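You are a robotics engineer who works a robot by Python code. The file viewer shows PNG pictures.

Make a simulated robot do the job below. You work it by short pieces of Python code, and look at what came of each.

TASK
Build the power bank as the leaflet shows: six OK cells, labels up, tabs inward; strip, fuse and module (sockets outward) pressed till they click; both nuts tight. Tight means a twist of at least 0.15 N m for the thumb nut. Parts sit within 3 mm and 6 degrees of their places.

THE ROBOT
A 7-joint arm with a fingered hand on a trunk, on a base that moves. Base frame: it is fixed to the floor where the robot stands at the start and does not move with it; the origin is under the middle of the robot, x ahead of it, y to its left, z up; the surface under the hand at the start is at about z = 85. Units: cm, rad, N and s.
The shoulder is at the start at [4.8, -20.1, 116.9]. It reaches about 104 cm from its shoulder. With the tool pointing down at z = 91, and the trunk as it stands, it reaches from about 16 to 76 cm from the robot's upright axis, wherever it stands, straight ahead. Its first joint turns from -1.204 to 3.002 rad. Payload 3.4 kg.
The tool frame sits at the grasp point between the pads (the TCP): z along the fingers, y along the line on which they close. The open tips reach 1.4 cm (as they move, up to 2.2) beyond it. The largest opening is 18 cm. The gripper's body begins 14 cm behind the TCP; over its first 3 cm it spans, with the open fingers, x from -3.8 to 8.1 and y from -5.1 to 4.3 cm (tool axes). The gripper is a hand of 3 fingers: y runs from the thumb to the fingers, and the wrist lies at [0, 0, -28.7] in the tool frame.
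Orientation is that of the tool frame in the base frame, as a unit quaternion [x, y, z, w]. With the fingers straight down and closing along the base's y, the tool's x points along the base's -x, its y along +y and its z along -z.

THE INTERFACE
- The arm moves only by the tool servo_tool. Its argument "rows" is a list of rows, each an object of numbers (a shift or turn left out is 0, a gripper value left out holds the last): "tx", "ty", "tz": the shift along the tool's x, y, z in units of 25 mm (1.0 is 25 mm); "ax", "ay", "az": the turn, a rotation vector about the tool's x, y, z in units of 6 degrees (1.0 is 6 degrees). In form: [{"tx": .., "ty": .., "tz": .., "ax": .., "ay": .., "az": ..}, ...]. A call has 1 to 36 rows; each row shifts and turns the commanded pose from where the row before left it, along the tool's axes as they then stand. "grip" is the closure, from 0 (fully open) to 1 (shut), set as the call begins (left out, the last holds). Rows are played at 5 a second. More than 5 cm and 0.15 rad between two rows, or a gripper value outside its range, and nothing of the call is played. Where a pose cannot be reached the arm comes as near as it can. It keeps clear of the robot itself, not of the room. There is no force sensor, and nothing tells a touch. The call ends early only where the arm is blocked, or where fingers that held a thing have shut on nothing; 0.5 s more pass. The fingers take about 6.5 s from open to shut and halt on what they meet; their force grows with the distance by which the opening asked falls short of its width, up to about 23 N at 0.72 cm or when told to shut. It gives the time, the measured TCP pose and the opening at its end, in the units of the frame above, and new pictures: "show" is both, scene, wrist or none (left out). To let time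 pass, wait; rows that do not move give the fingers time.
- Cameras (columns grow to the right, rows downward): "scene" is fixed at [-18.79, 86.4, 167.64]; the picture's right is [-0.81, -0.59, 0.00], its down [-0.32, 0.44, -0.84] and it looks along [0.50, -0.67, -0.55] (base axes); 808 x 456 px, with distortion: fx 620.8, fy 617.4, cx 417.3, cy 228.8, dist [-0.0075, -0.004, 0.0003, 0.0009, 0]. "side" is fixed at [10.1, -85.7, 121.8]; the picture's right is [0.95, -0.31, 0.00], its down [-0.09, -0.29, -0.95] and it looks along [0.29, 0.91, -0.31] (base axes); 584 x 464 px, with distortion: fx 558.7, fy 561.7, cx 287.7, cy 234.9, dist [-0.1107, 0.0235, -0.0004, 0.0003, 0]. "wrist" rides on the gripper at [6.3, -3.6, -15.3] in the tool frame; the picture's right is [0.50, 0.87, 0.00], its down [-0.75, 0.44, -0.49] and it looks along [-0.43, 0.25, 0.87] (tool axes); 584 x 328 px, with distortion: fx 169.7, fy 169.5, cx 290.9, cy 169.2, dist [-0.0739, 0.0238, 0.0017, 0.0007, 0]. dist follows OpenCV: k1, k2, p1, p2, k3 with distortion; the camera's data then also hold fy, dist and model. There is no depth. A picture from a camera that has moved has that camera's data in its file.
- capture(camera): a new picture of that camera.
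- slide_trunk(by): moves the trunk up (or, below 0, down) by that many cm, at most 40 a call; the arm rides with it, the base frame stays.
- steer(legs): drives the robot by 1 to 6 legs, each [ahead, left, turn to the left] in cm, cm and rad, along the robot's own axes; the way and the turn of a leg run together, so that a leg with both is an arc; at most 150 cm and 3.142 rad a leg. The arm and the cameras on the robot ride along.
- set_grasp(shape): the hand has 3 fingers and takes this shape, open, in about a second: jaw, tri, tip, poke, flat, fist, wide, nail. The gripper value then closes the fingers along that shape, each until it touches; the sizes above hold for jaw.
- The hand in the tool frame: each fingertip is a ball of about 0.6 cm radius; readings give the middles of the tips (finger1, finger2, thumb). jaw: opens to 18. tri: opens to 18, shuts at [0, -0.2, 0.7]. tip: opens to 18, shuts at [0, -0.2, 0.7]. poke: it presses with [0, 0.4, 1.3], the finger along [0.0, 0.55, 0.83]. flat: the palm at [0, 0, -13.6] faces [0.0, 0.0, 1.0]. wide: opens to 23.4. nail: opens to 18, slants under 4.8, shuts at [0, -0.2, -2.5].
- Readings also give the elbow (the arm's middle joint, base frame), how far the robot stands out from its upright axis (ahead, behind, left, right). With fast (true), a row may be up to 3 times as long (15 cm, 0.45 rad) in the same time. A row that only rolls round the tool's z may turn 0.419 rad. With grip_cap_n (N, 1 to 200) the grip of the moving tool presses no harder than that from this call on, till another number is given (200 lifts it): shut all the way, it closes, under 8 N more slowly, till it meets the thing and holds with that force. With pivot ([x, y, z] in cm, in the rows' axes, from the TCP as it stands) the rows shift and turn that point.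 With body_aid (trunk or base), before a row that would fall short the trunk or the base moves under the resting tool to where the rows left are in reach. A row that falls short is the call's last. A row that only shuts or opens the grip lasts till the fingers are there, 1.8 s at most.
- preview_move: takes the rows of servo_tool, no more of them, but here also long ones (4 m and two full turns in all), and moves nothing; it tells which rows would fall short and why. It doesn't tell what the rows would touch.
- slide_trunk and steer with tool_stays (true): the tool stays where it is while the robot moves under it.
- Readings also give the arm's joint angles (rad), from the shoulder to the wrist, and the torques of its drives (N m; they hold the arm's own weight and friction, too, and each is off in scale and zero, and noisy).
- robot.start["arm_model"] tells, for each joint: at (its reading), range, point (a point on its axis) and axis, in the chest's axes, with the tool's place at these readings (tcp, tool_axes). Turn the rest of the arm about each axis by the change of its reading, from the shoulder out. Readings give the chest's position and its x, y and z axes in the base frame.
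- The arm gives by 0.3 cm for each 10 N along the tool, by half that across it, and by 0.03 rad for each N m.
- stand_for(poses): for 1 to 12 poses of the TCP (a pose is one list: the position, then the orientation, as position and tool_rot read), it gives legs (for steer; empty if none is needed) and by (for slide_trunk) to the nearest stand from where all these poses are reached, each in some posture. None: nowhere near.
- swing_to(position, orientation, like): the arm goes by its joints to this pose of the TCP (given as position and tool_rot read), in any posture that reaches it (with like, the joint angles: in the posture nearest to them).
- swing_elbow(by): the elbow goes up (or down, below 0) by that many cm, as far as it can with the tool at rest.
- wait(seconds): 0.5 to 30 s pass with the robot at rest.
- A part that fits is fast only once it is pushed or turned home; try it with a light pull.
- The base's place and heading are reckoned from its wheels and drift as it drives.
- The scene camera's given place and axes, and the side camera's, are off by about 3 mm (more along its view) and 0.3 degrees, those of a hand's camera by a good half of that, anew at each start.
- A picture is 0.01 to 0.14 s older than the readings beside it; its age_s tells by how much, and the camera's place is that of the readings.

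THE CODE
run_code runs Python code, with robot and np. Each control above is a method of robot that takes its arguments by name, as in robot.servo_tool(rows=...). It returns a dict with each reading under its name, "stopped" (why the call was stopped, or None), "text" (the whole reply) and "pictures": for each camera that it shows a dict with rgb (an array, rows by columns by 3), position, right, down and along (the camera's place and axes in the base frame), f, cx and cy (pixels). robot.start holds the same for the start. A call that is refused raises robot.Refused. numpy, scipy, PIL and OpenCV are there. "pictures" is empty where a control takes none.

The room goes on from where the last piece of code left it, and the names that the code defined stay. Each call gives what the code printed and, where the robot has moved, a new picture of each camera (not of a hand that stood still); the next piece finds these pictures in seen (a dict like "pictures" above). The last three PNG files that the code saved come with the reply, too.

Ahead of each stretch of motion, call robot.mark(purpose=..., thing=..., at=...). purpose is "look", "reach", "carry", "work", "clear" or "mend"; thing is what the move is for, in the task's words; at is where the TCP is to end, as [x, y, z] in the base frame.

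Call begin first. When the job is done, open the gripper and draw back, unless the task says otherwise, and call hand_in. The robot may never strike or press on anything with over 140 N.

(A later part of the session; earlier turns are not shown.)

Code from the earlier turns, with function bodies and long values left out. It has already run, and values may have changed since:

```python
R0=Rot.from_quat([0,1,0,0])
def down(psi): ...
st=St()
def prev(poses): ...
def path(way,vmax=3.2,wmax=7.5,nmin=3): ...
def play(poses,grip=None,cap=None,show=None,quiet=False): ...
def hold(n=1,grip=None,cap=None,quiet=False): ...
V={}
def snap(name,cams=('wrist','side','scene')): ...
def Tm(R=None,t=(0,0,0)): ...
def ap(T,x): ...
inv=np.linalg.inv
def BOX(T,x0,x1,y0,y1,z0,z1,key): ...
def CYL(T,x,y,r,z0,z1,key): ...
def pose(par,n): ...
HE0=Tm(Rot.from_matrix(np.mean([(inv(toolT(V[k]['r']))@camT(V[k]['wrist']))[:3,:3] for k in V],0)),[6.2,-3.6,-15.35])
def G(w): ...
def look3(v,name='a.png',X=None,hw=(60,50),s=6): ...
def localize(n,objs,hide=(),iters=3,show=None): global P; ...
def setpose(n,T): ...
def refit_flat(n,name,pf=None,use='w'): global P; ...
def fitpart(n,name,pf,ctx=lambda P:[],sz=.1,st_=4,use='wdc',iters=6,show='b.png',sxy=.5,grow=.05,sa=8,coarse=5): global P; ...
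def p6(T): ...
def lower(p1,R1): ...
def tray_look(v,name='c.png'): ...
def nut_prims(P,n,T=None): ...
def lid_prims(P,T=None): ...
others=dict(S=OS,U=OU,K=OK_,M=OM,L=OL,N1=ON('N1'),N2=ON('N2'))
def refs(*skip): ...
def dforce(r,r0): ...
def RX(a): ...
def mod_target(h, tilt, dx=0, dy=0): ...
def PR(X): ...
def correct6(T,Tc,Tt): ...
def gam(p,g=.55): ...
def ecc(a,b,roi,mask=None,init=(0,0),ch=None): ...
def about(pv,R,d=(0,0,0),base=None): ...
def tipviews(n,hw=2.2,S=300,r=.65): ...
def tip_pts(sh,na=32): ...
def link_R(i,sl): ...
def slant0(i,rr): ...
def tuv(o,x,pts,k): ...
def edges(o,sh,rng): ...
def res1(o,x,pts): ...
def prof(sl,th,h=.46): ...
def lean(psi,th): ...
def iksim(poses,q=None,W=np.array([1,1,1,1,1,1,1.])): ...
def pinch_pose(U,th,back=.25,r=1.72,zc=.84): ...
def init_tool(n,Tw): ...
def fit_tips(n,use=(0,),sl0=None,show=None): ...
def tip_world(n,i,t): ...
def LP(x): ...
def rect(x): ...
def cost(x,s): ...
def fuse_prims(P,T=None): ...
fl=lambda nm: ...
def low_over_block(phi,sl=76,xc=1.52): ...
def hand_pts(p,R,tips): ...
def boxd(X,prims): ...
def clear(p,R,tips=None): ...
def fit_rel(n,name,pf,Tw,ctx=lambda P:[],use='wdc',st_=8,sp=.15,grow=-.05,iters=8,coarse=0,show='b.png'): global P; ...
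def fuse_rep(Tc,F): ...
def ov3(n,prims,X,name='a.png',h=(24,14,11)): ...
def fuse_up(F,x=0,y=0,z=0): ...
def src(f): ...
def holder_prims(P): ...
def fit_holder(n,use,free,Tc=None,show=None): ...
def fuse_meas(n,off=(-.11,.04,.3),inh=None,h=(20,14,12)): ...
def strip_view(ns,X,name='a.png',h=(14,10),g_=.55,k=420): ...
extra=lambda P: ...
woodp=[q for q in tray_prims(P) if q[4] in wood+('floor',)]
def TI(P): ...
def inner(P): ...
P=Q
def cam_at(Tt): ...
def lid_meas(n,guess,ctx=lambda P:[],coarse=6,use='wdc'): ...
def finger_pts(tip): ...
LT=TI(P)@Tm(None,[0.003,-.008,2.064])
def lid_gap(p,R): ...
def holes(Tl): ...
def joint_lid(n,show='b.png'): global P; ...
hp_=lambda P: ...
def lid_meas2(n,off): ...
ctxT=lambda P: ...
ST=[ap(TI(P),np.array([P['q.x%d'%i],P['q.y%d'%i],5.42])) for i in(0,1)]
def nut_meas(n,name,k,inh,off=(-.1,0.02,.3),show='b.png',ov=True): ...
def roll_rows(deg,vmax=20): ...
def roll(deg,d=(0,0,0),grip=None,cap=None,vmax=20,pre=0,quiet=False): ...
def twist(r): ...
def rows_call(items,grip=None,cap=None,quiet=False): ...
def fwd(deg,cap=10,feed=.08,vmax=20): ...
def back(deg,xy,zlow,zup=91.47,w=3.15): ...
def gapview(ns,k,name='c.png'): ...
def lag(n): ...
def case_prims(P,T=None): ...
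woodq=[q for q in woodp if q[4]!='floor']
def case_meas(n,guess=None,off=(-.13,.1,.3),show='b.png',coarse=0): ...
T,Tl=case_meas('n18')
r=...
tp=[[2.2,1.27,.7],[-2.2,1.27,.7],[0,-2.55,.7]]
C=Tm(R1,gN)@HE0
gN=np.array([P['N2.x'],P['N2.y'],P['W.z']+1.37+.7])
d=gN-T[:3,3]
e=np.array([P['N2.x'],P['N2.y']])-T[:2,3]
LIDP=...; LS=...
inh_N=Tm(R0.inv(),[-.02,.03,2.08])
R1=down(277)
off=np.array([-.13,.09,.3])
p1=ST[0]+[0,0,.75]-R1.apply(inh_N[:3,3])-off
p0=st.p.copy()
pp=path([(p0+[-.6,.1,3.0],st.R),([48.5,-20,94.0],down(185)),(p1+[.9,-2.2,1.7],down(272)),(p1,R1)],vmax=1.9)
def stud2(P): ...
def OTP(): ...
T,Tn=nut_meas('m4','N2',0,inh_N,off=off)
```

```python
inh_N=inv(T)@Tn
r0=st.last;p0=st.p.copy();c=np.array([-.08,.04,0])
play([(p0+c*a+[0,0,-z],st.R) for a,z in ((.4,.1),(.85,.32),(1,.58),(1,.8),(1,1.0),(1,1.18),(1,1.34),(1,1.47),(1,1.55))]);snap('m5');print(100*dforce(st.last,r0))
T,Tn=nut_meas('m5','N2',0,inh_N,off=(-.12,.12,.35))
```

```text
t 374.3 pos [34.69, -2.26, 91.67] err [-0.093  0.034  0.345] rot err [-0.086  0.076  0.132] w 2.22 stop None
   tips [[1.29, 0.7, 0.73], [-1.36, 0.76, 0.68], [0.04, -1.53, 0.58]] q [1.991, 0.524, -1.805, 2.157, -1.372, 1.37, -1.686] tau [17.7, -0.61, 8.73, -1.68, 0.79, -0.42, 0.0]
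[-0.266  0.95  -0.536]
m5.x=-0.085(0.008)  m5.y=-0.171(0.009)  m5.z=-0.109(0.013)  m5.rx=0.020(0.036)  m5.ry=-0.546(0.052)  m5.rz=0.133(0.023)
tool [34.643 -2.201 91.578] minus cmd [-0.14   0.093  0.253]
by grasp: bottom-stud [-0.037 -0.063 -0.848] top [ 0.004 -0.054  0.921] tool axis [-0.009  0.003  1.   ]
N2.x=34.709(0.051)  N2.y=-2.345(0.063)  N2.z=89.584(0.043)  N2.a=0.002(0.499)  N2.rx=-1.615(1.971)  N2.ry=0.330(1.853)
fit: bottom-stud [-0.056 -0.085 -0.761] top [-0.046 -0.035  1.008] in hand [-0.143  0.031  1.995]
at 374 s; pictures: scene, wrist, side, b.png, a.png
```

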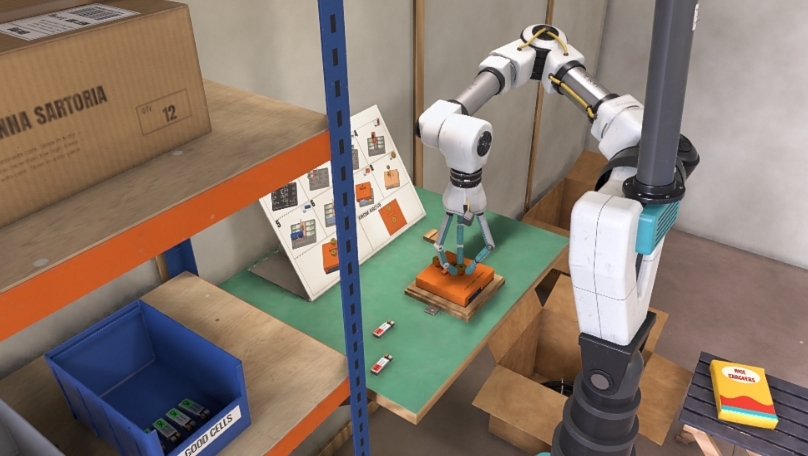

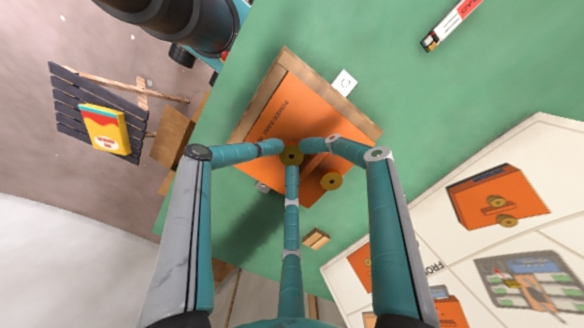

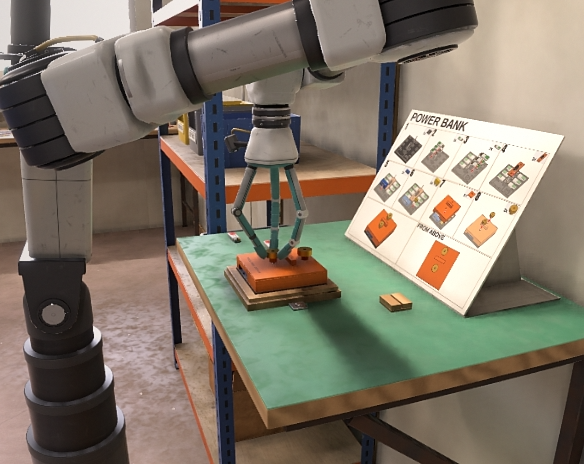

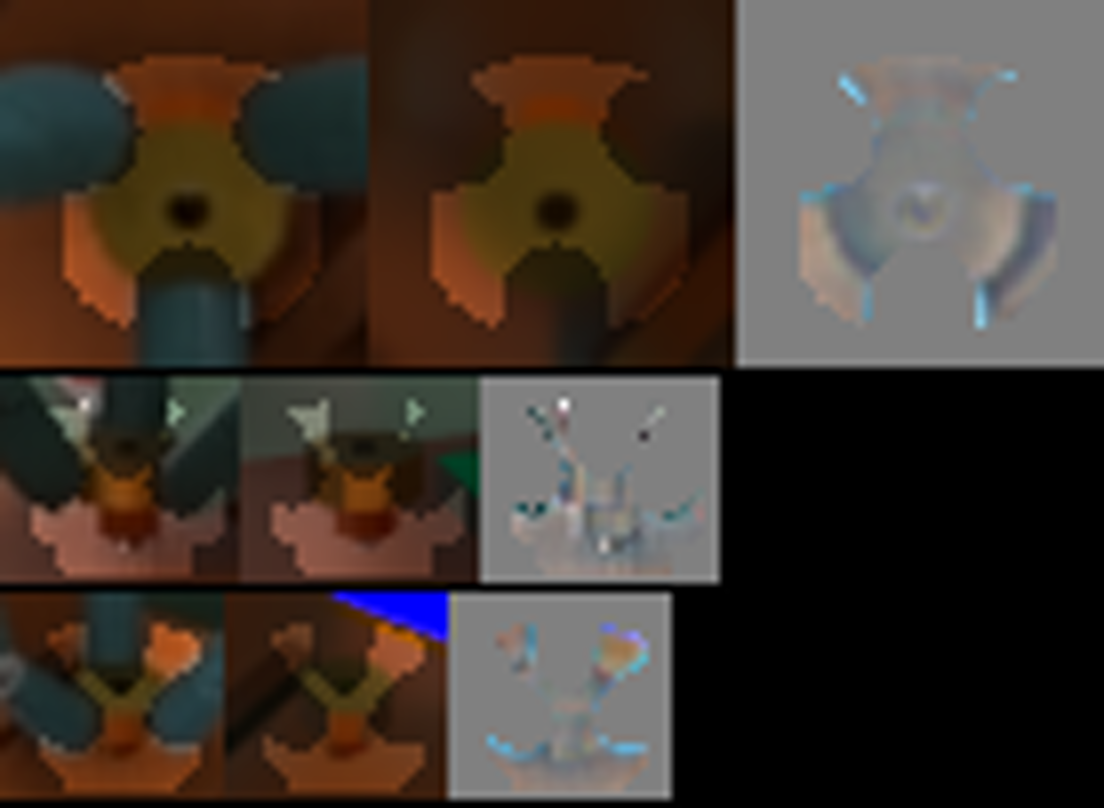

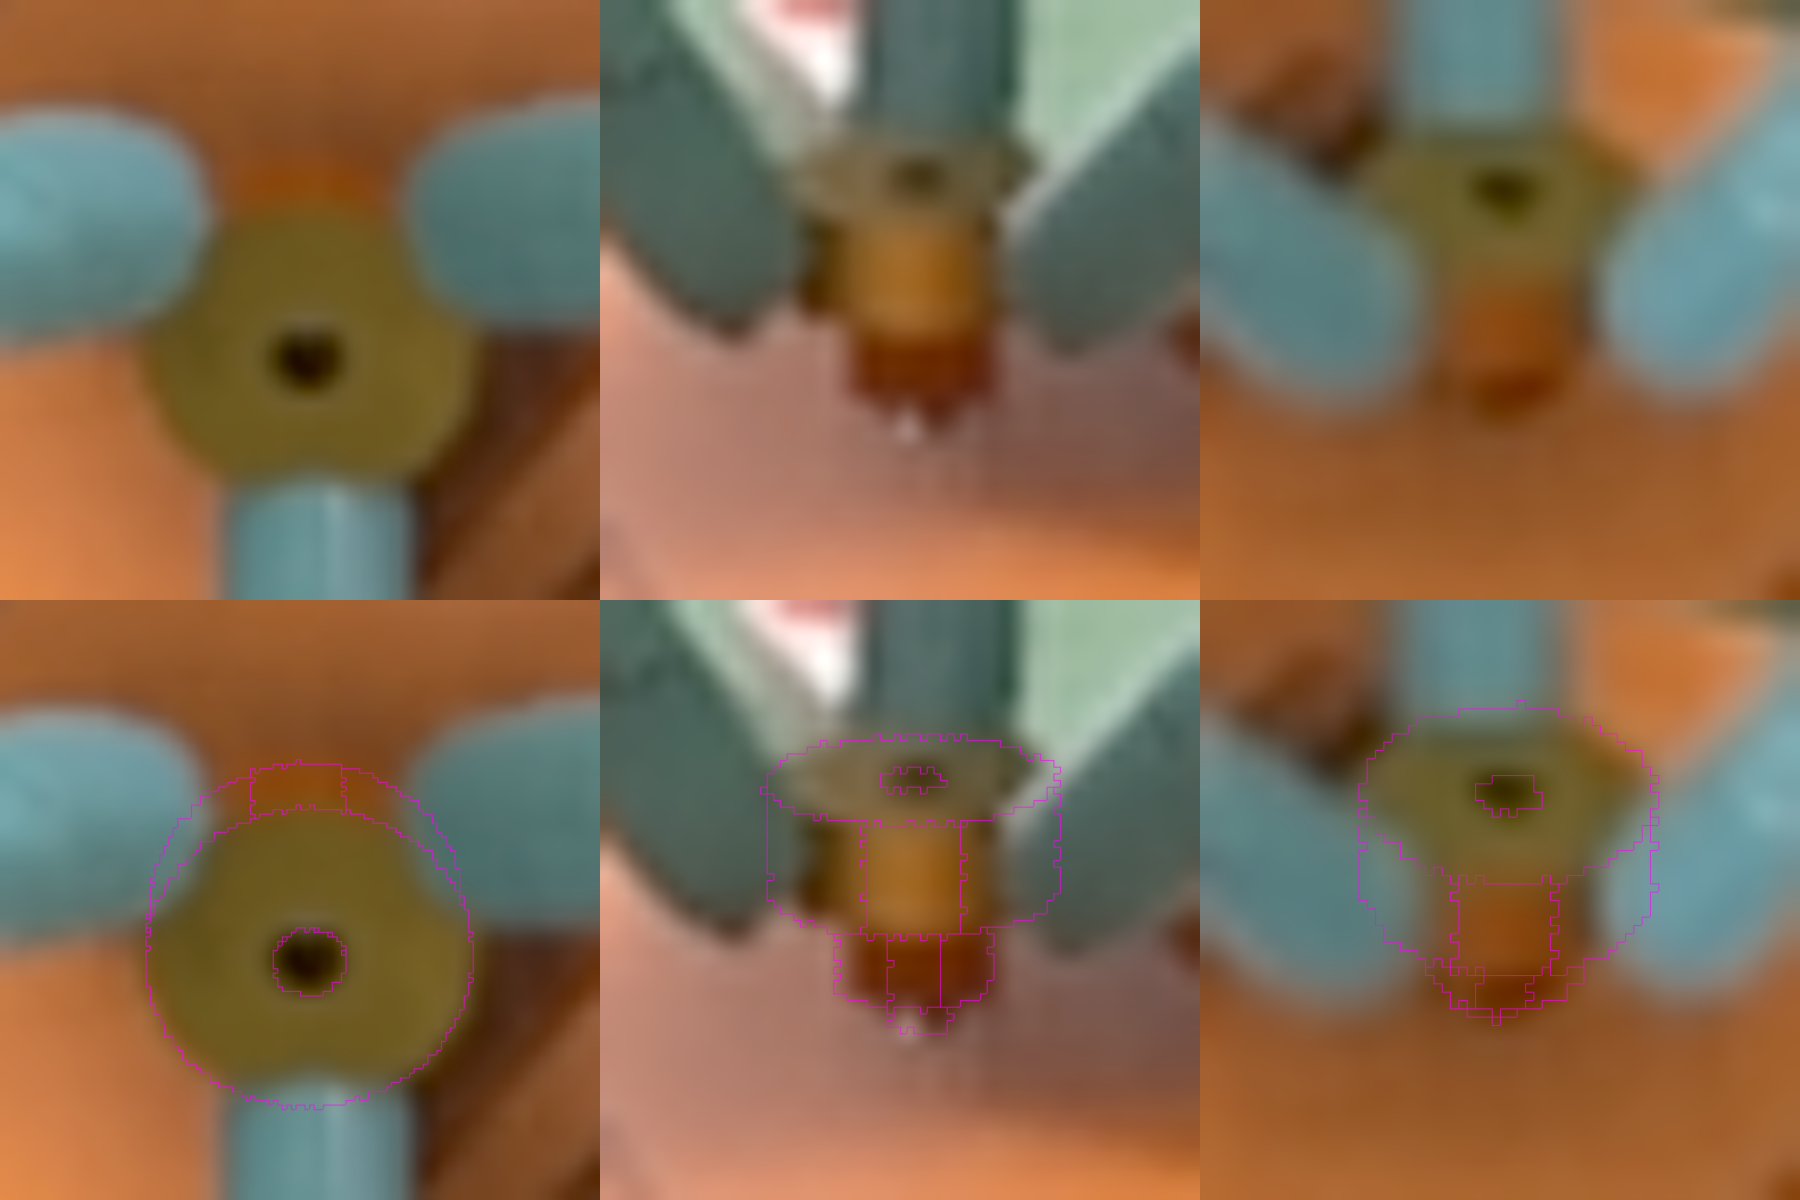

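```python
robot.mark(purpose='work',thing='thumb nut',at=np.round(ST[0]+[0,0,.9],2).tolist())
roll(287,d=[.05,-.04,-.13],vmax=17);snap('m6');done=287
T,Tn=nut_meas('m6','N2',0,inh_N,off=(-.15,.1,.35),show=None,ov=False)
assert Tn[2,3]<89.575 and abs(twist(st.last).mean())<.15 and not st.last['stopped']
CXY=np.array([34.885,-2.37])
back(346,CXY,89.52+2.05-.29);snap('m7')
T,Tn=nut_meas('m7','N2',0,inh_N,off=(-.13,.1,.28),show=None)
```

```text
t 378.7 pos [34.79, -2.34, 91.58] err [-0.043 -0.006  0.385] rot err [-0.104  0.124  0.016] w 2.08 stop None
   tips [[1.29, 0.7, 0.73], [-1.38, 0.83, 0.62], [0.03, -1.57, 0.74]] q [2.548, 0.265, -2.423, 2.19, -0.953, 0.782, 3.018] tau [16.06, 0.43, 5.2, -4.03, 0.36, -0.79, -0.04]
psi 350.0 [0.175, -6.283] twist of tips [-0.04 -0.03  0.03]
m6.x=-0.024(0.006)  m6.y=0.182(0.011)  m6.z=0.063(0.015)  m6.rx=-0.018(0.038)  m6.ry=-0.408(0.075)  m6.rz=-0.056(0.025)
tool [34.635 -2.266 91.546] minus cmd [-0.198  0.068  0.351]
by grasp: bottom-stud [ 0.006  0.016 -0.881] top [0.015 0.078 0.888] tool axis [-0.003  0.004  1.   ]
N2.x=34.747(0.056)  N2.y=-2.320(0.059)  N2.z=89.498(0.053)  N2.a=-0.005(0.499)  N2.rx=-1.698(1.893)  N2.ry=0.643(1.935)
fit: bottom-stud [-0.018 -0.06  -0.847] top [ 0.002 -0.008  0.922] in hand [-0.112 -0.028  2.049]
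t 384.6 pos [34.79, -2.33, 91.56] err [-0.095  0.04   0.28 ] rot err [-0.16  -0.2    0.234] w 3.33 stop None
   tips [[1.91, 1.02, 0.8], [-1.74, 1.09, 0.71], [-0.05, -2.19, 0.72]] q [1.963, 0.532, -1.768, 2.161, -1.388, 1.401, -2.712] tau [18.0, 0.64, 9.02, -1.93, 1.02, -0.2, 0.01]
psi 336.0 [6.109, -0.175] twist of tips [-0.07 -0.07 -0.05]
m7.x=-0.003(0.007)  m7.y=-0.005(0.010)  m7.z=0.017(0.014)  m7.rx=-0.118(0.039)  m7.ry=-0.297(0.072)  m7.rz=-0.061(0.024)
tool [34.721 -2.338 91.52 ] minus cmd [-0.164  0.032  0.24 ]
by grasp: bottom-stud [ 0.104 -0.089 -0.907] top [ 0.118 -0.031  0.862] tool axis [-0.007  0.004  1.   ]
N2.x=34.706(0.048)  N2.y=-2.312(0.048)  N2.z=89.506(0.051)  N2.a=0.007(0.499)  N2.rx=-0.491(1.499)  N2.ry=0.611(1.421)
fit: bottom-stud [-0.059 -0.052 -0.839] top [-0.04  -0.037  0.931] in hand [0.041 0.02  2.013]
at 385 s; pictures: scene, wrist, side, a.png
```

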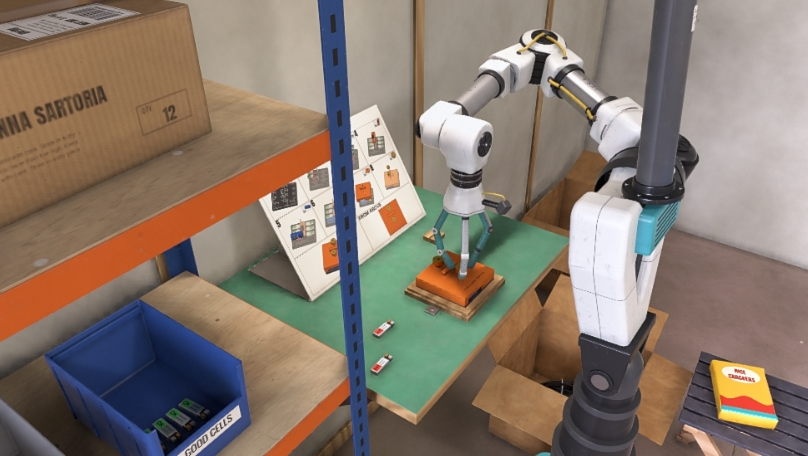

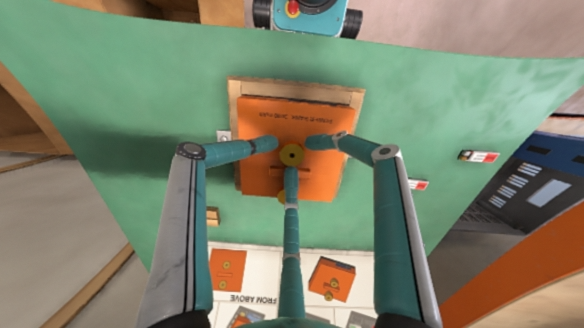

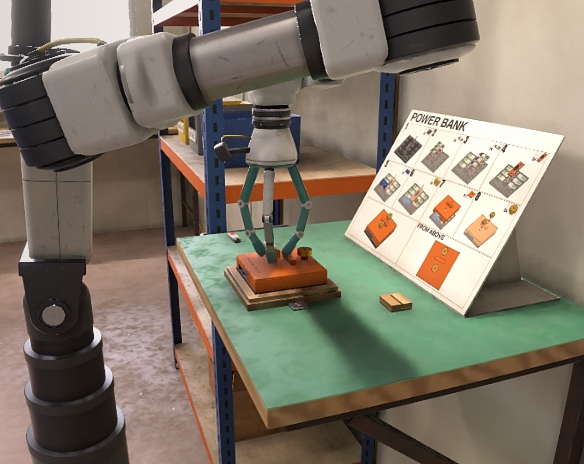

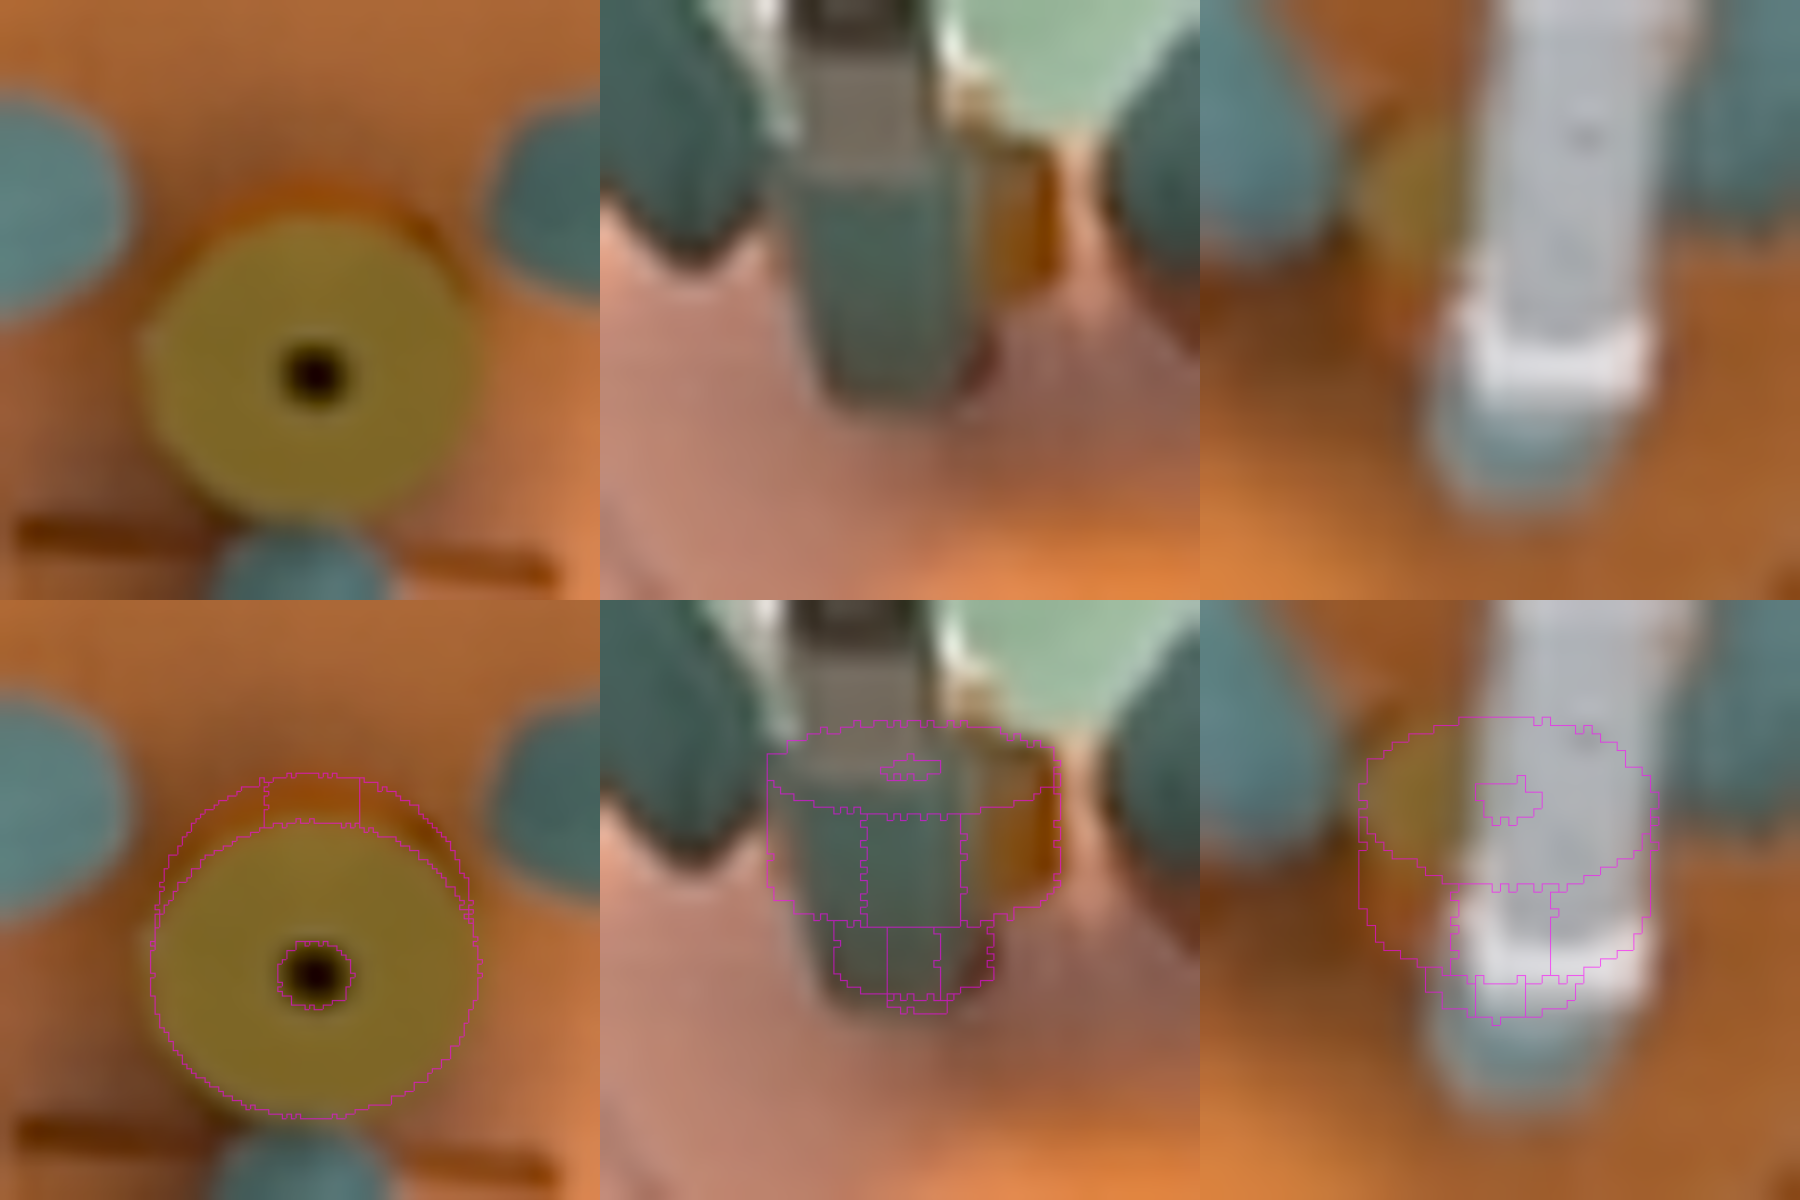

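```python
inh_N=Tm(R0.inv(),[0,0,2.03])
for i,zn in ((8,89.44),(10,89.365)):
    fwd(346,feed=.05);done+=346;snap('m%d'%i)
    T,Tn=nut_meas('m%d'%i,'N2',0,inh_N,off=(-.16,.06,.27),show=None,ov=False)
    assert abs(twist(st.last).mean())<.15 and not st.last['stopped'] and abs(Tn[2,3]-zn)<.07
    back(346,CXY,zn+2.05-.26);snap('m%d'%(i+1))
    T,Tn=nut_meas('m%d'%(i+1),'N2',0,inh_N,off=(-.15,.05,.26),show=None,ov=(i==10))
    assert np.abs(T[:2,3]-Tn[:2,3]).max()<.25 and not st.last['stopped']
print(done)
```

```text
t 390.3 pos [34.7, -2.31, 91.49] err [-0.185  0.06   0.26 ] rot err [-0.094  0.238  0.368] w 2.23 stop None
   tips [[1.47, 0.82, 0.74], [-1.42, 0.75, 0.65], [-0.06, -1.69, 0.74]] q [2.553, 0.264, -2.429, 2.192, -0.946, 0.775, 3.004] tau [16.3, 1.26, 4.92, -4.11, 0.71, -0.1, -0.03]
psi 350.0 [0.175, -6.283] twist of tips [-0.02  0.06 -0.06]
m8.x=-0.125(0.007)  m8.y=0.116(0.011)  m8.z=0.000(0.015)  m8.rx=-0.171(0.038)  m8.ry=-0.294(0.075)  m8.rz=0.064(0.026)
tool [34.727 -2.248 91.505] minus cmd [-0.158  0.122  0.275]
by grasp: bottom-stud [-0.037  0.001 -0.87 ] top [-0.038  0.011  0.9  ] tool axis [-0.001  0.005  1.   ]
N2.x=34.724(0.060)  N2.y=-2.316(0.057)  N2.z=89.462(0.079)  N2.a=-0.001(0.499)  N2.rx=-1.053(1.768)  N2.ry=-0.330(2.074)
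fit: bottom-stud [-0.041 -0.056 -0.883] top [-0.051 -0.023  0.887] in hand [-0.005 -0.057  2.044]
t 396.1 pos [34.79, -2.26, 91.65] err [-0.095  0.11   0.42 ] rot err [ 0.112 -0.024  0.211] w 3.19 stop None
   tips [[1.92, 1.14, 0.7], [-1.86, 1.14, 0.71], [0.06, -2.19, 0.71]] q [1.946, 0.536, -1.763, 2.155, -1.395, 1.405, -2.716] tau [17.79, 0.88, 7.92, -1.6, 0.64, -0.01, -0.03]
psi 336.0 [6.109, -0.175] twist of tips [ 0.03 -0.06  0.06]
m9.x=-0.071(0.006)  m9.y=0.015(0.010)  m9.z=-0.080(0.013)  m9.rx=-0.162(0.037)  m9.ry=-0.291(0.063)  m9.rz=-0.101(0.022)
tool [34.745 -2.308 91.573] minus cmd [-0.14   0.062  0.343]
by grasp: bottom-stud [-0.015 -0.053 -0.802] top [-0.019 -0.048  0.968] tool axis [-0.003  0.003  1.   ]
N2.x=34.696(0.063)  N2.y=-2.313(0.062)  N2.z=89.447(0.072)  N2.a=0.001(0.499)  N2.rx=0.068(2.134)  N2.ry=-0.408(1.877)
fit: bottom-stud [-0.069 -0.053 -0.898] top [-0.082 -0.056  0.872] in hand [ 0.05  -0.022  2.126]
t 401.5 pos [34.9, -2.42, 91.44] err [ 0.015 -0.05   0.26 ] rot err [-0.228  0.02   0.358] w 2.11 stop None
   tips [[1.39, 0.84, 0.66], [-1.34, 0.86, 0.79], [0.02, -1.63, 0.68]] q [2.553, 0.262, -2.426, 2.192, -0.951, 0.778, 3.011] tau [15.79, 0.71, 5.23, -3.25, 0.91, -0.34, 0.0]
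psi 350.0 [0.175, -6.283] twist of tips [ 0.03 -0.07  0.02]
m10.x=-0.066(0.007)  m10.y=-0.006(0.010)  m10.z=-0.021(0.015)  m10.rx=-0.194(0.039)  m10.ry=-0.016(0.080)  m10.rz=0.020(0.027)
tool [34.767 -2.273 91.474] minus cmd [-0.118  0.097  0.294]
by grasp: bottom-stud [ 0.    -0.026 -0.901] top [ 0.001 -0.014  0.869] tool axis [0.001 0.006 1.   ]
N2.x=34.715(0.063)  N2.y=-2.299(0.070)  N2.z=89.396(0.075)  N2.a=0.004(0.499)  N2.rx=-0.817(2.065)  N2.ry=-0.490(1.986)
fit: bottom-stud [-0.05  -0.039 -0.949] top [-0.065 -0.014  0.821] in hand [ 0.047 -0.021  2.078]
t 407.6 pos [34.86, -2.34, 91.47] err [-0.025  0.03   0.315] rot err [0.024 0.112 0.099] w 3.09 stop None
   tips [[1.96, 1.11, 0.67], [-1.77, 0.98, 0.68], [0.01, -2.15, 0.71]] q [1.939, 0.536, -1.765, 2.154, -1.401, 1.403, -2.716] tau [18.31, 0.64, 8.45, -1.57, 0.66, -0.14, 0.03]
psi 336.0 [6.109, -0.175] twist of tips [-0.02  0.04  0.01]
m11.x=-0.112(0.007)  m11.y=0.036(0.010)  m11.z=-0.041(0.013)  m11.rx=-0.023(0.036)  m11.ry=-0.136(0.063)  m11.rz=-0.083(0.021)
tool [34.769 -2.282 91.523] minus cmd [-0.116  0.088  0.368]
by grasp: bottom-stud [ 0.005 -0.029 -0.852] top [ 0.004 -0.023  0.918] tool axis [-0.     0.003  1.   ]
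N2.x=34.690(0.061)  N2.y=-2.347(0.056)  N2.z=89.378(0.063)  N2.a=-0.006(0.499)  N2.rx=-1.476(1.779)  N2.ry=-0.302(1.947)
fit: bottom-stud [-0.075 -0.087 -0.967] top [-0.084 -0.041  0.802] in hand [ 0.049 -0.085  2.145]
979
at 408 s; pictures: scene, wrist, side, a.png
```

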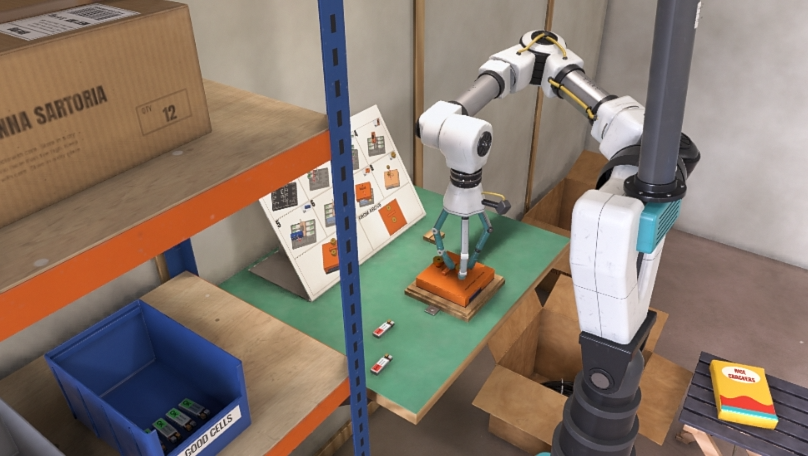

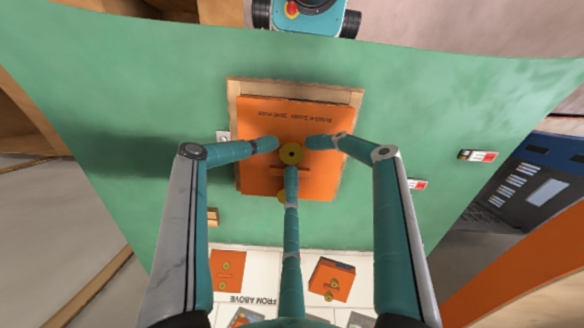

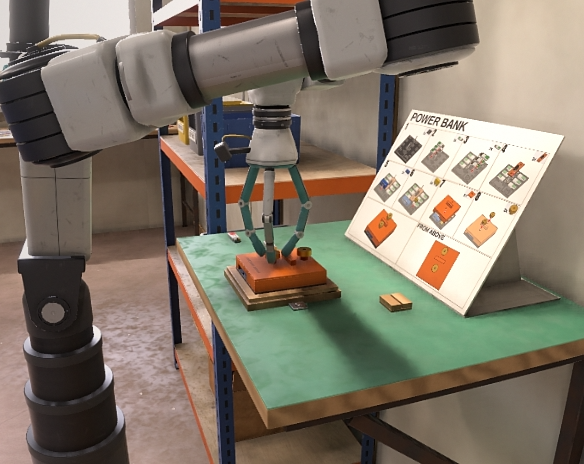

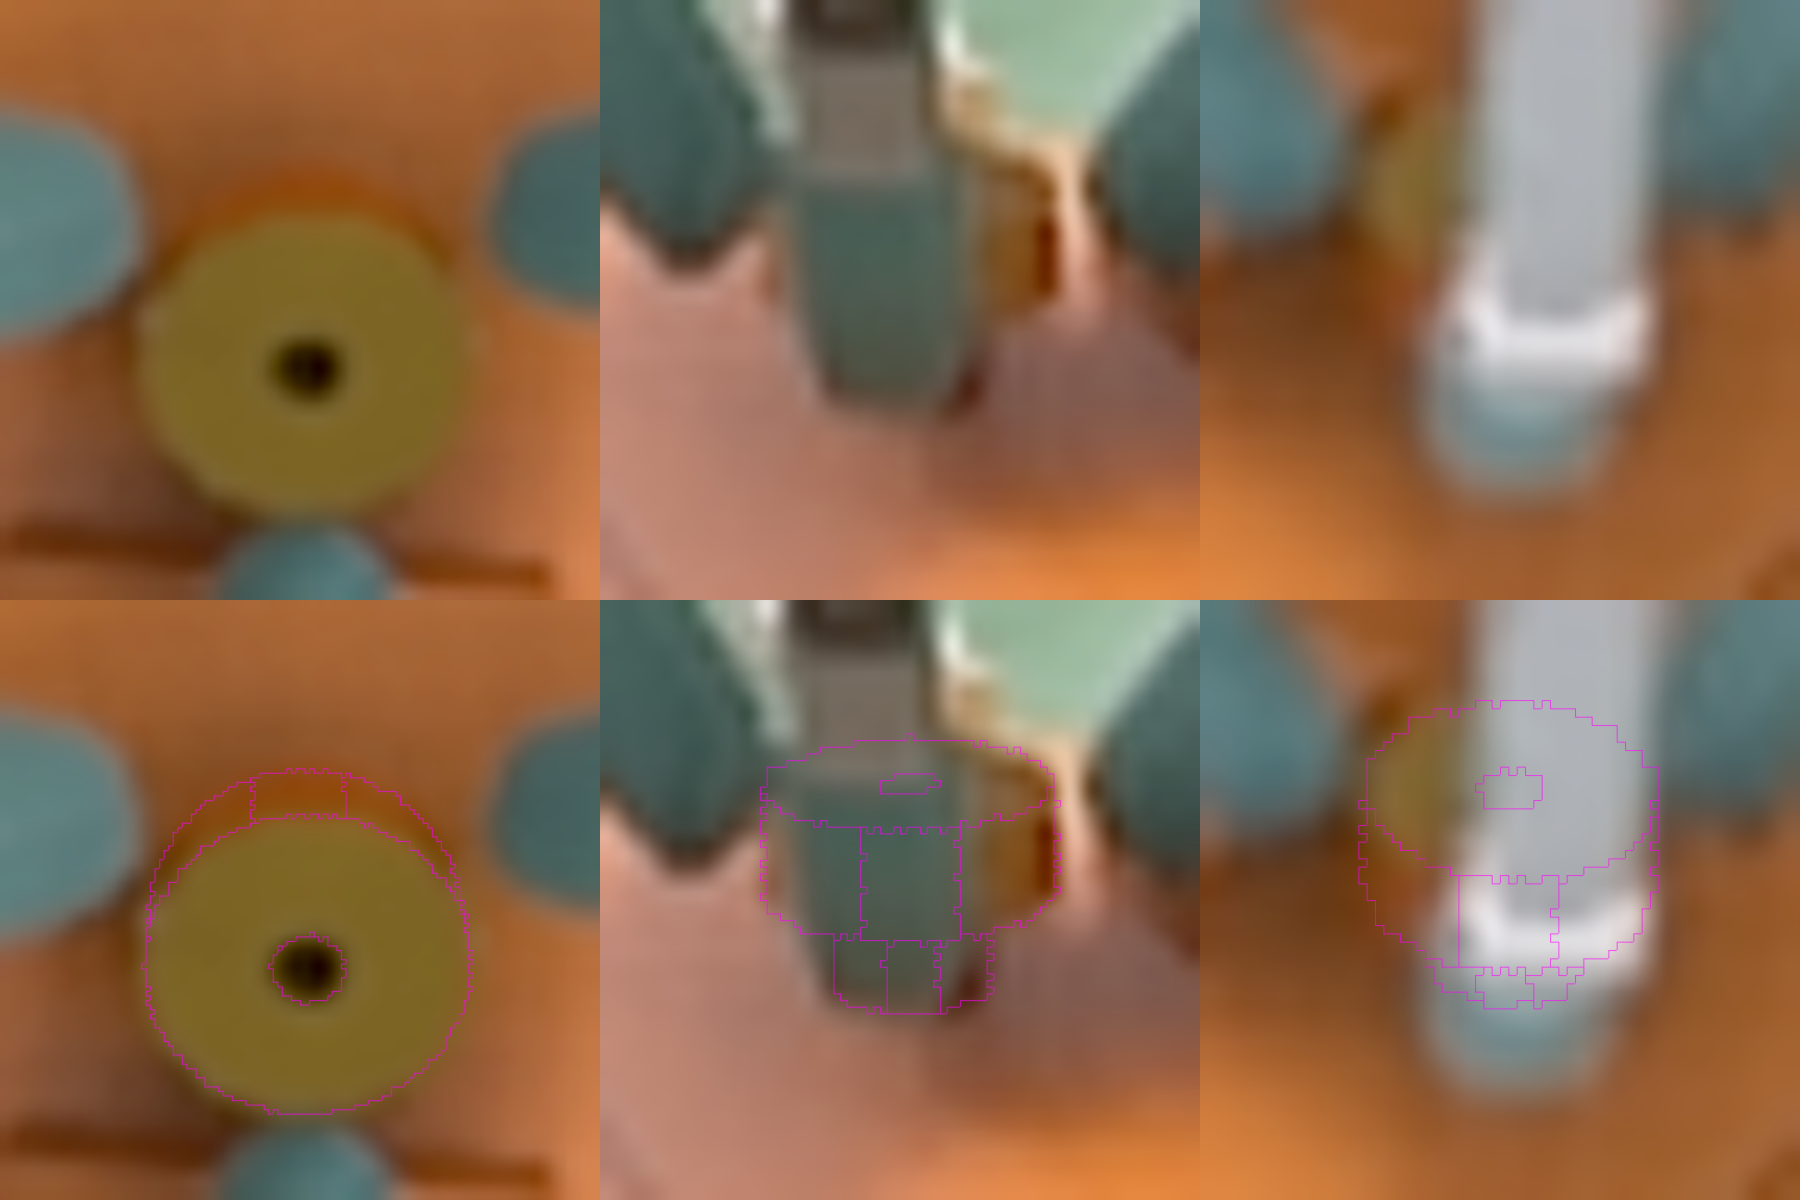

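```python
CXY=np.array([34.85,-2.385])
fwd(346,feed=.07);done+=346;snap('m12')
T,Tn=nut_meas('m12','N2',0,inh_N,off=(-.14,.09,.3),show=None,ov=False)
assert abs(twist(st.last).mean())<.15 and not st.last['stopped']
back(346,CXY,89.30+2.02-.34);snap('m13')
T,Tn=nut_meas('m13','N2',0,inh_N,off=(-.13,.08,.34),show=None,ov=False)
assert np.abs(T[:2,3]-Tn[:2,3]).max()<.25 and not st.last['stopped']
fwd(149,feed=.08,vmax=16);done+=149;snap('m14')
T,Tn=nut_meas('m14','N2',0,inh_N,off=(-.13,.08,.3),show=None)
print(done)
```

```text
t 413.3 pos [34.76, -2.37, 91.36] err [-0.125  0.     0.275] rot err [0.01  0.114 0.358] w 2.18 stop None
   tips [[1.39, 0.98, 0.63], [-1.32, 0.77, 0.68], [-0.02, -1.63, 0.74]] q [2.552, 0.262, -2.428, 2.192, -0.953, 0.775, 3.012] tau [16.49, 1.86, 5.21, -4.29, 0.71, -0.36, -0.07]
psi 350.0 [0.175, -6.283] twist of tips [ 0.15 -0.01 -0.02]
m12.x=-0.032(0.006)  m12.y=0.125(0.011)  m12.z=-0.009(0.015)  m12.rx=-0.199(0.039)  m12.ry=-0.248(0.080)  m12.rz=0.057(0.027)
tool [34.719 -2.287 91.371] minus cmd [-0.166  0.083  0.286]
by grasp: bottom-stud [-0.041 -0.039 -1.004] top [-0.045 -0.028  0.766] tool axis [-0.002  0.006  1.   ]
N2.x=34.767(0.068)  N2.y=-2.259(0.064)  N2.z=89.265(0.073)  N2.a=-0.000(0.499)  N2.rx=0.160(2.056)  N2.ry=-0.210(2.209)
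fit: bottom-stud [ 0.002  0.001 -1.08 ] top [-0.005 -0.004  0.69 ] in hand [-0.036  0.047  2.106]
t 418.6 pos [34.72, -2.42, 91.38] err [-0.13  -0.035  0.4  ] rot err [-0.024 -0.112 -0.013] w 3.06 stop None
   tips [[1.88, 1.1, 0.74], [-1.76, 0.93, 0.73], [0.08, -2.22, 0.65]] q [1.937, 0.538, -1.756, 2.161, -1.401, 1.41, -2.709] tau [18.26, 0.44, 8.11, -1.59, 0.51, -0.07, -0.05]
psi 336.0 [6.109, -0.175] twist of tips [0.01 0.07 0.08]
m13.x=-0.021(0.006)  m13.y=-0.029(0.010)  m13.z=0.048(0.014)  m13.rx=-0.182(0.037)  m13.ry=-0.288(0.062)  m13.rz=0.029(0.022)
tool [34.677 -2.356 91.346] minus cmd [-0.173  0.029  0.366]
by grasp: bottom-stud [-0.081 -0.102 -1.029] top [-0.087 -0.097  0.741] tool axis [-0.003  0.003  1.   ]
N2.x=34.776(0.052)  N2.y=-2.301(0.050)  N2.z=89.212(0.053)  N2.a=0.000(0.499)  N2.rx=0.269(1.684)  N2.ry=-0.737(1.720)
fit: bottom-stud [ 0.011 -0.041 -1.133] top [-0.012 -0.049  0.637] in hand [-0.059  0.093  2.134]
t 422.4 pos [34.76, -2.42, 91.28] err [-0.09  -0.035  0.38 ] rot err [-0.243  0.215  0.224] w 2.0 stop None
   tips [[1.42, 0.82, 0.74], [-1.21, 0.82, 0.65], [0.04, -1.52, 0.67]] q [2.103, 0.497, -1.943, 2.157, -1.321, 1.25, -0.15] tau [18.66, -0.22, 8.08, -2.74, 0.59, -0.09, 0.04]
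psi 187.0 [3.491, -2.793] twist of tips [ 0.   -0.11  0.04]
m14.x=-0.151(0.008)  m14.y=0.184(0.008)  m14.z=0.045(0.014)  m14.rx=-0.106(0.058)  m14.ry=0.213(0.061)  m14.rz=-0.152(0.020)
tool [34.767 -2.312 91.2  ] minus cmd [-0.083  0.073  0.3  ]
by grasp: bottom-stud [-0.008 -0.068 -1.175] top [ 0.001 -0.054  0.595] tool axis [0.005 0.008 1.   ]
N2.x=34.770(0.048)  N2.y=-2.280(0.058)  N2.z=89.228(0.037)  N2.a=-0.003(0.499)  N2.rx=0.128(1.758)  N2.ry=-0.824(1.722)
fit: bottom-stud [ 0.005 -0.02  -1.117] top [-0.02  -0.024  0.653] in hand [ 0.019 -0.045  1.971]
1474
at 422 s; pictures: scene, wrist, side, a.png
```

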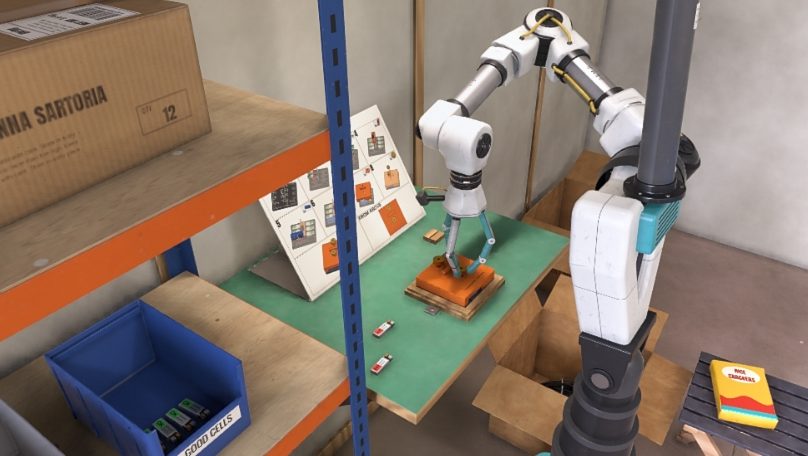

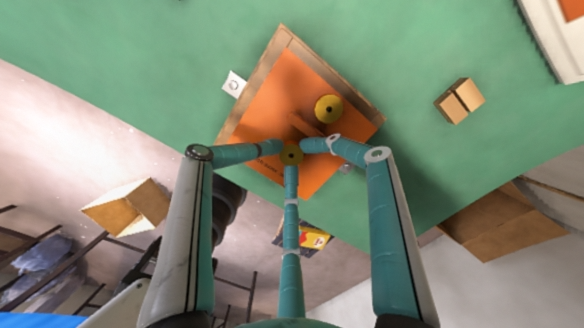

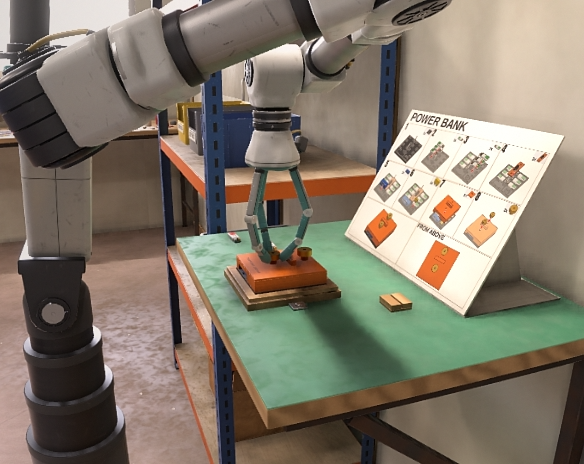

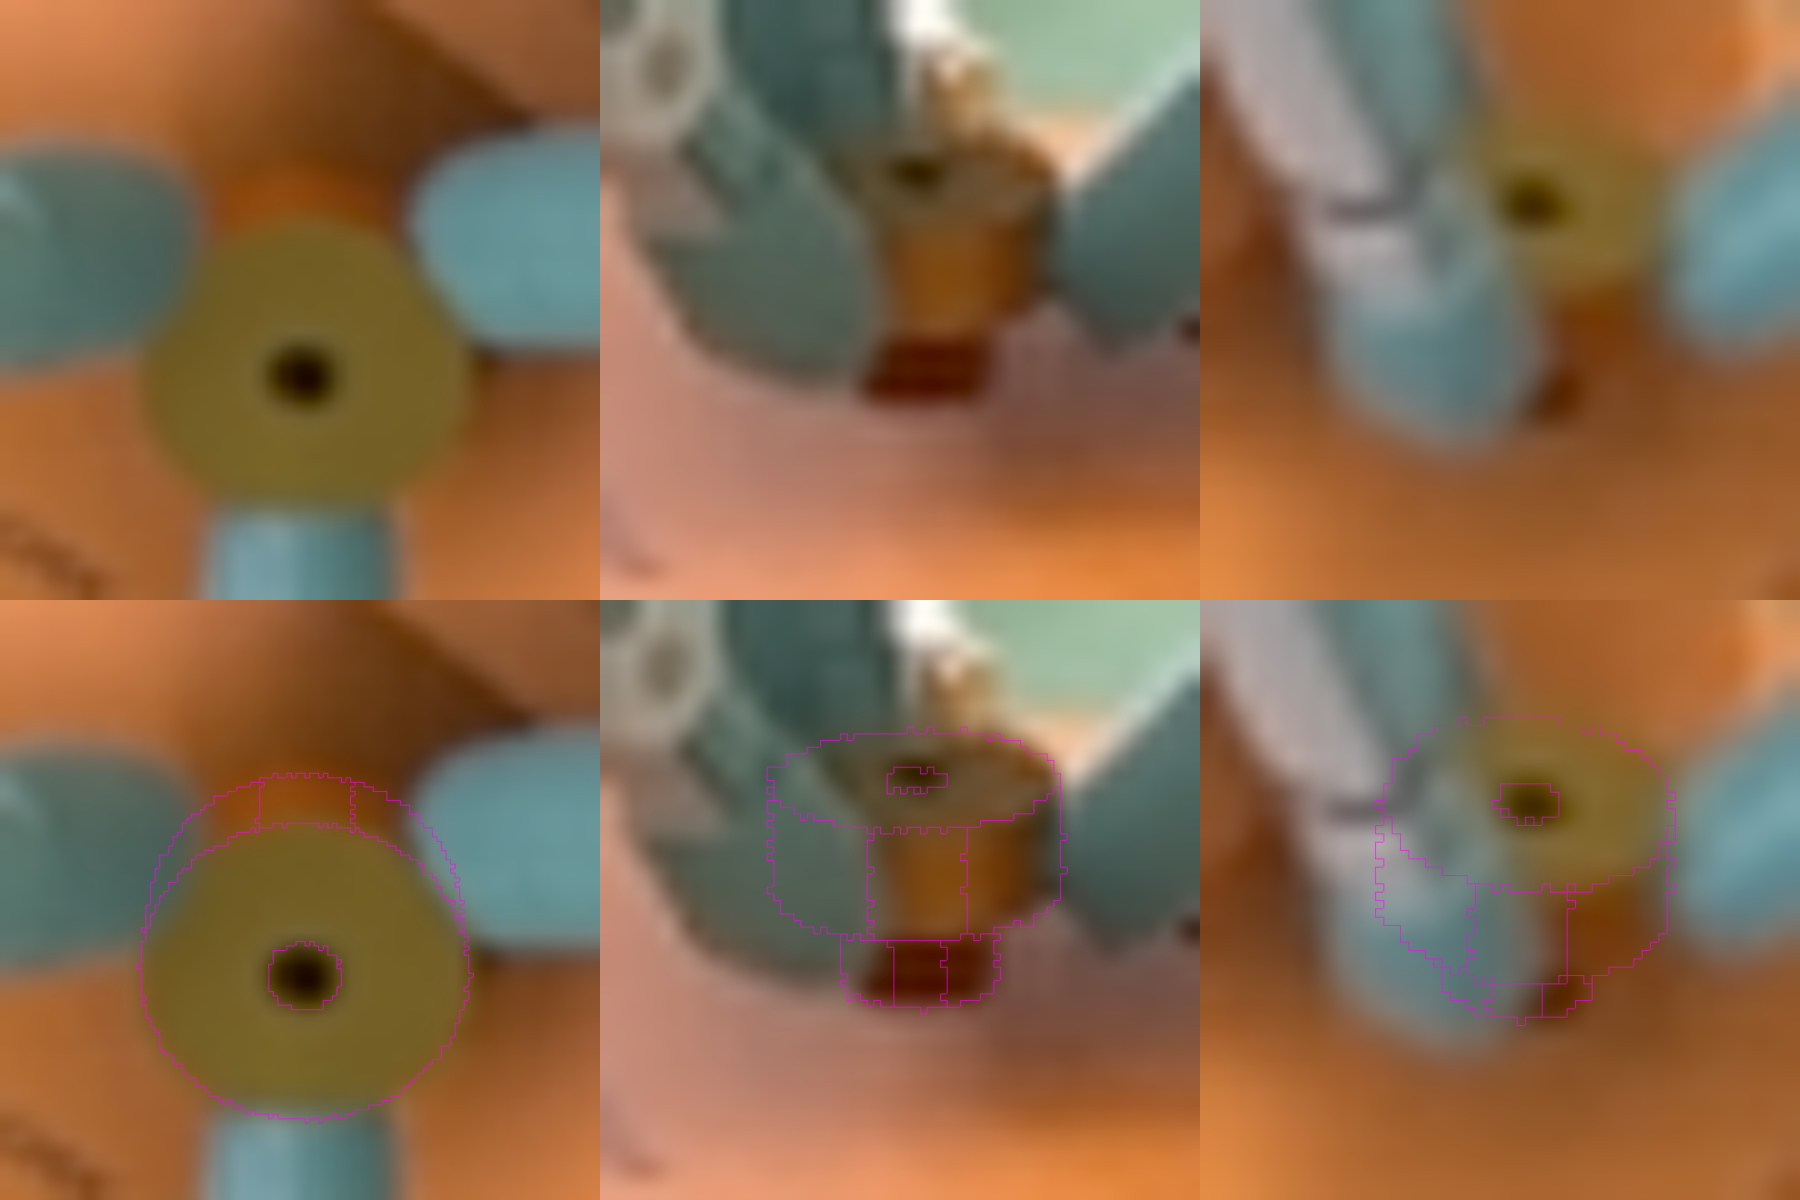

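```python
def step(deg,d=None,**k):
    return rows_call([(deg*.27,d),(deg*.46,None),(deg*.27,None)],**k)
for i in range(6):
    r=step(25,np.array([0,0,-.06]) if i==0 else None);done+=25;tw=twist(r);print(done,tw.mean(),r['joint torques'][6])
    if tw.mean()<-.13 or np.abs(tw).max()>.3 or r['stopped']: break
snap('m15')
def OTPw(): return (lambda P:woodq,['T'])
def case_prims(P,T=None):
    T=pose(P,'L') if T is None else T
    return lid_prims(P,T)+[BOX(T,-6,6,-6,6,-P['l.bot'],0,'trayb')]+nut_prims(P,'N1',T@Tm(None,[4.407,0,2.15]))+nut_prims(P,'N2',T@Tm(None,[-1.19,0,2.15]))
T,Tl=case_meas('m15',show=None)
look3(V['m15'],X=ST[0]+[0,0,.3],hw=(50,40),s=8)
```

```text
t 423.5 pos [34.73, -2.41, 91.24] err [-0.12  -0.025  0.4  ] rot err [0.018 0.113 0.394] w 2.04 stop None
   tips [[1.43, 0.63, 0.78], [-1.21, 0.82, 0.65], [0.02, -1.5, 0.73]] q [2.138, 0.49, -1.981, 2.161, -1.306, 1.21, 0.272] tau [17.49, 0.05, 7.51, -3.24, 0.35, -0.35, 0.09]
psi 162.0 [3.142, -3.316] twist of tips [-0.17 -0.11  0.02]
1499 -0.08666666666666667 0.09
t 424.8 pos [34.7, -2.4, 91.31] err [-0.15  -0.015  0.47 ] rot err [-0.107  0.042  0.185] w 2.09 stop None
   tips [[1.43, 0.63, 0.78], [-1.21, 0.82, 0.65], [-0.03, -1.6, 0.69]] q [2.196, 0.469, -2.039, 2.164, -1.271, 1.159, 0.696] tau [17.63, -0.04, 6.74, -3.15, 0.39, -0.03, 0.04]
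psi 137.0 [2.618, -3.665] twist of tips [-0.17 -0.11 -0.03]
1524 -0.10333333333333335 0.04
t 426.1 pos [34.81, -2.26, 91.21] err [-0.04   0.125  0.37 ] rot err [-0.349  0.097  0.27 ] w 2.06 stop None
   tips [[1.55, 0.55, 0.59], [-1.45, 0.5, 0.73], [0.01, -1.43, 0.59]] q [2.229, 0.454, -2.072, 2.162, -1.251, 1.127, 1.119] tau [17.52, 0.13, 6.71, -2.13, 0.92, 0.78, 0.18]
psi 112.0 [2.269, -4.189] twist of tips [-0.3   0.29  0.01]
1549 -2.8912057932946786e-18 0.18
t 427.4 pos [34.91, -2.56, 91.19] err [ 0.06  -0.175  0.35 ] rot err [0.    0.    0.083] w 2.02 stop None
   tips [[1.48, 0.28, 0.67], [-1.27, 0.99, 0.82], [0.02, -1.19, 0.55]] q [2.278, 0.44, -2.129, 2.168, -1.222, 1.073, 1.532] tau [16.95, -0.78, 7.43, -1.62, 1.58, -0.44, 0.14]
psi 87.0 [1.745, -4.538] twist of tips [-0.5  -0.22  0.02]
1574 -0.2333333333333333 0.14
m15.x=-0.119(0.029)  m15.y=0.114(0.023)  m15.z=-0.100(0.046)  m15.rx=-0.005(0.164)  m15.ry=0.119(0.168)  m15.rz=0.048(0.110)
tool [34.872 -2.441 91.142] minus cmd [ 0.022 -0.056  0.302]
L.x=35.918(0.010)  L.y=-2.253(0.006)  L.z=87.017(0.010)  L.a=0.369(0.123)  L.rx=0.414(0.139)  L.ry=-0.478(0.186)
case rel seat xyz [-0.08   0.104  0.029] yaw -0.7 roll,pitch [ 0.4 -0.5] lag 0.306
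at 427 s; pictures: scene, wrist, side, a.png
```

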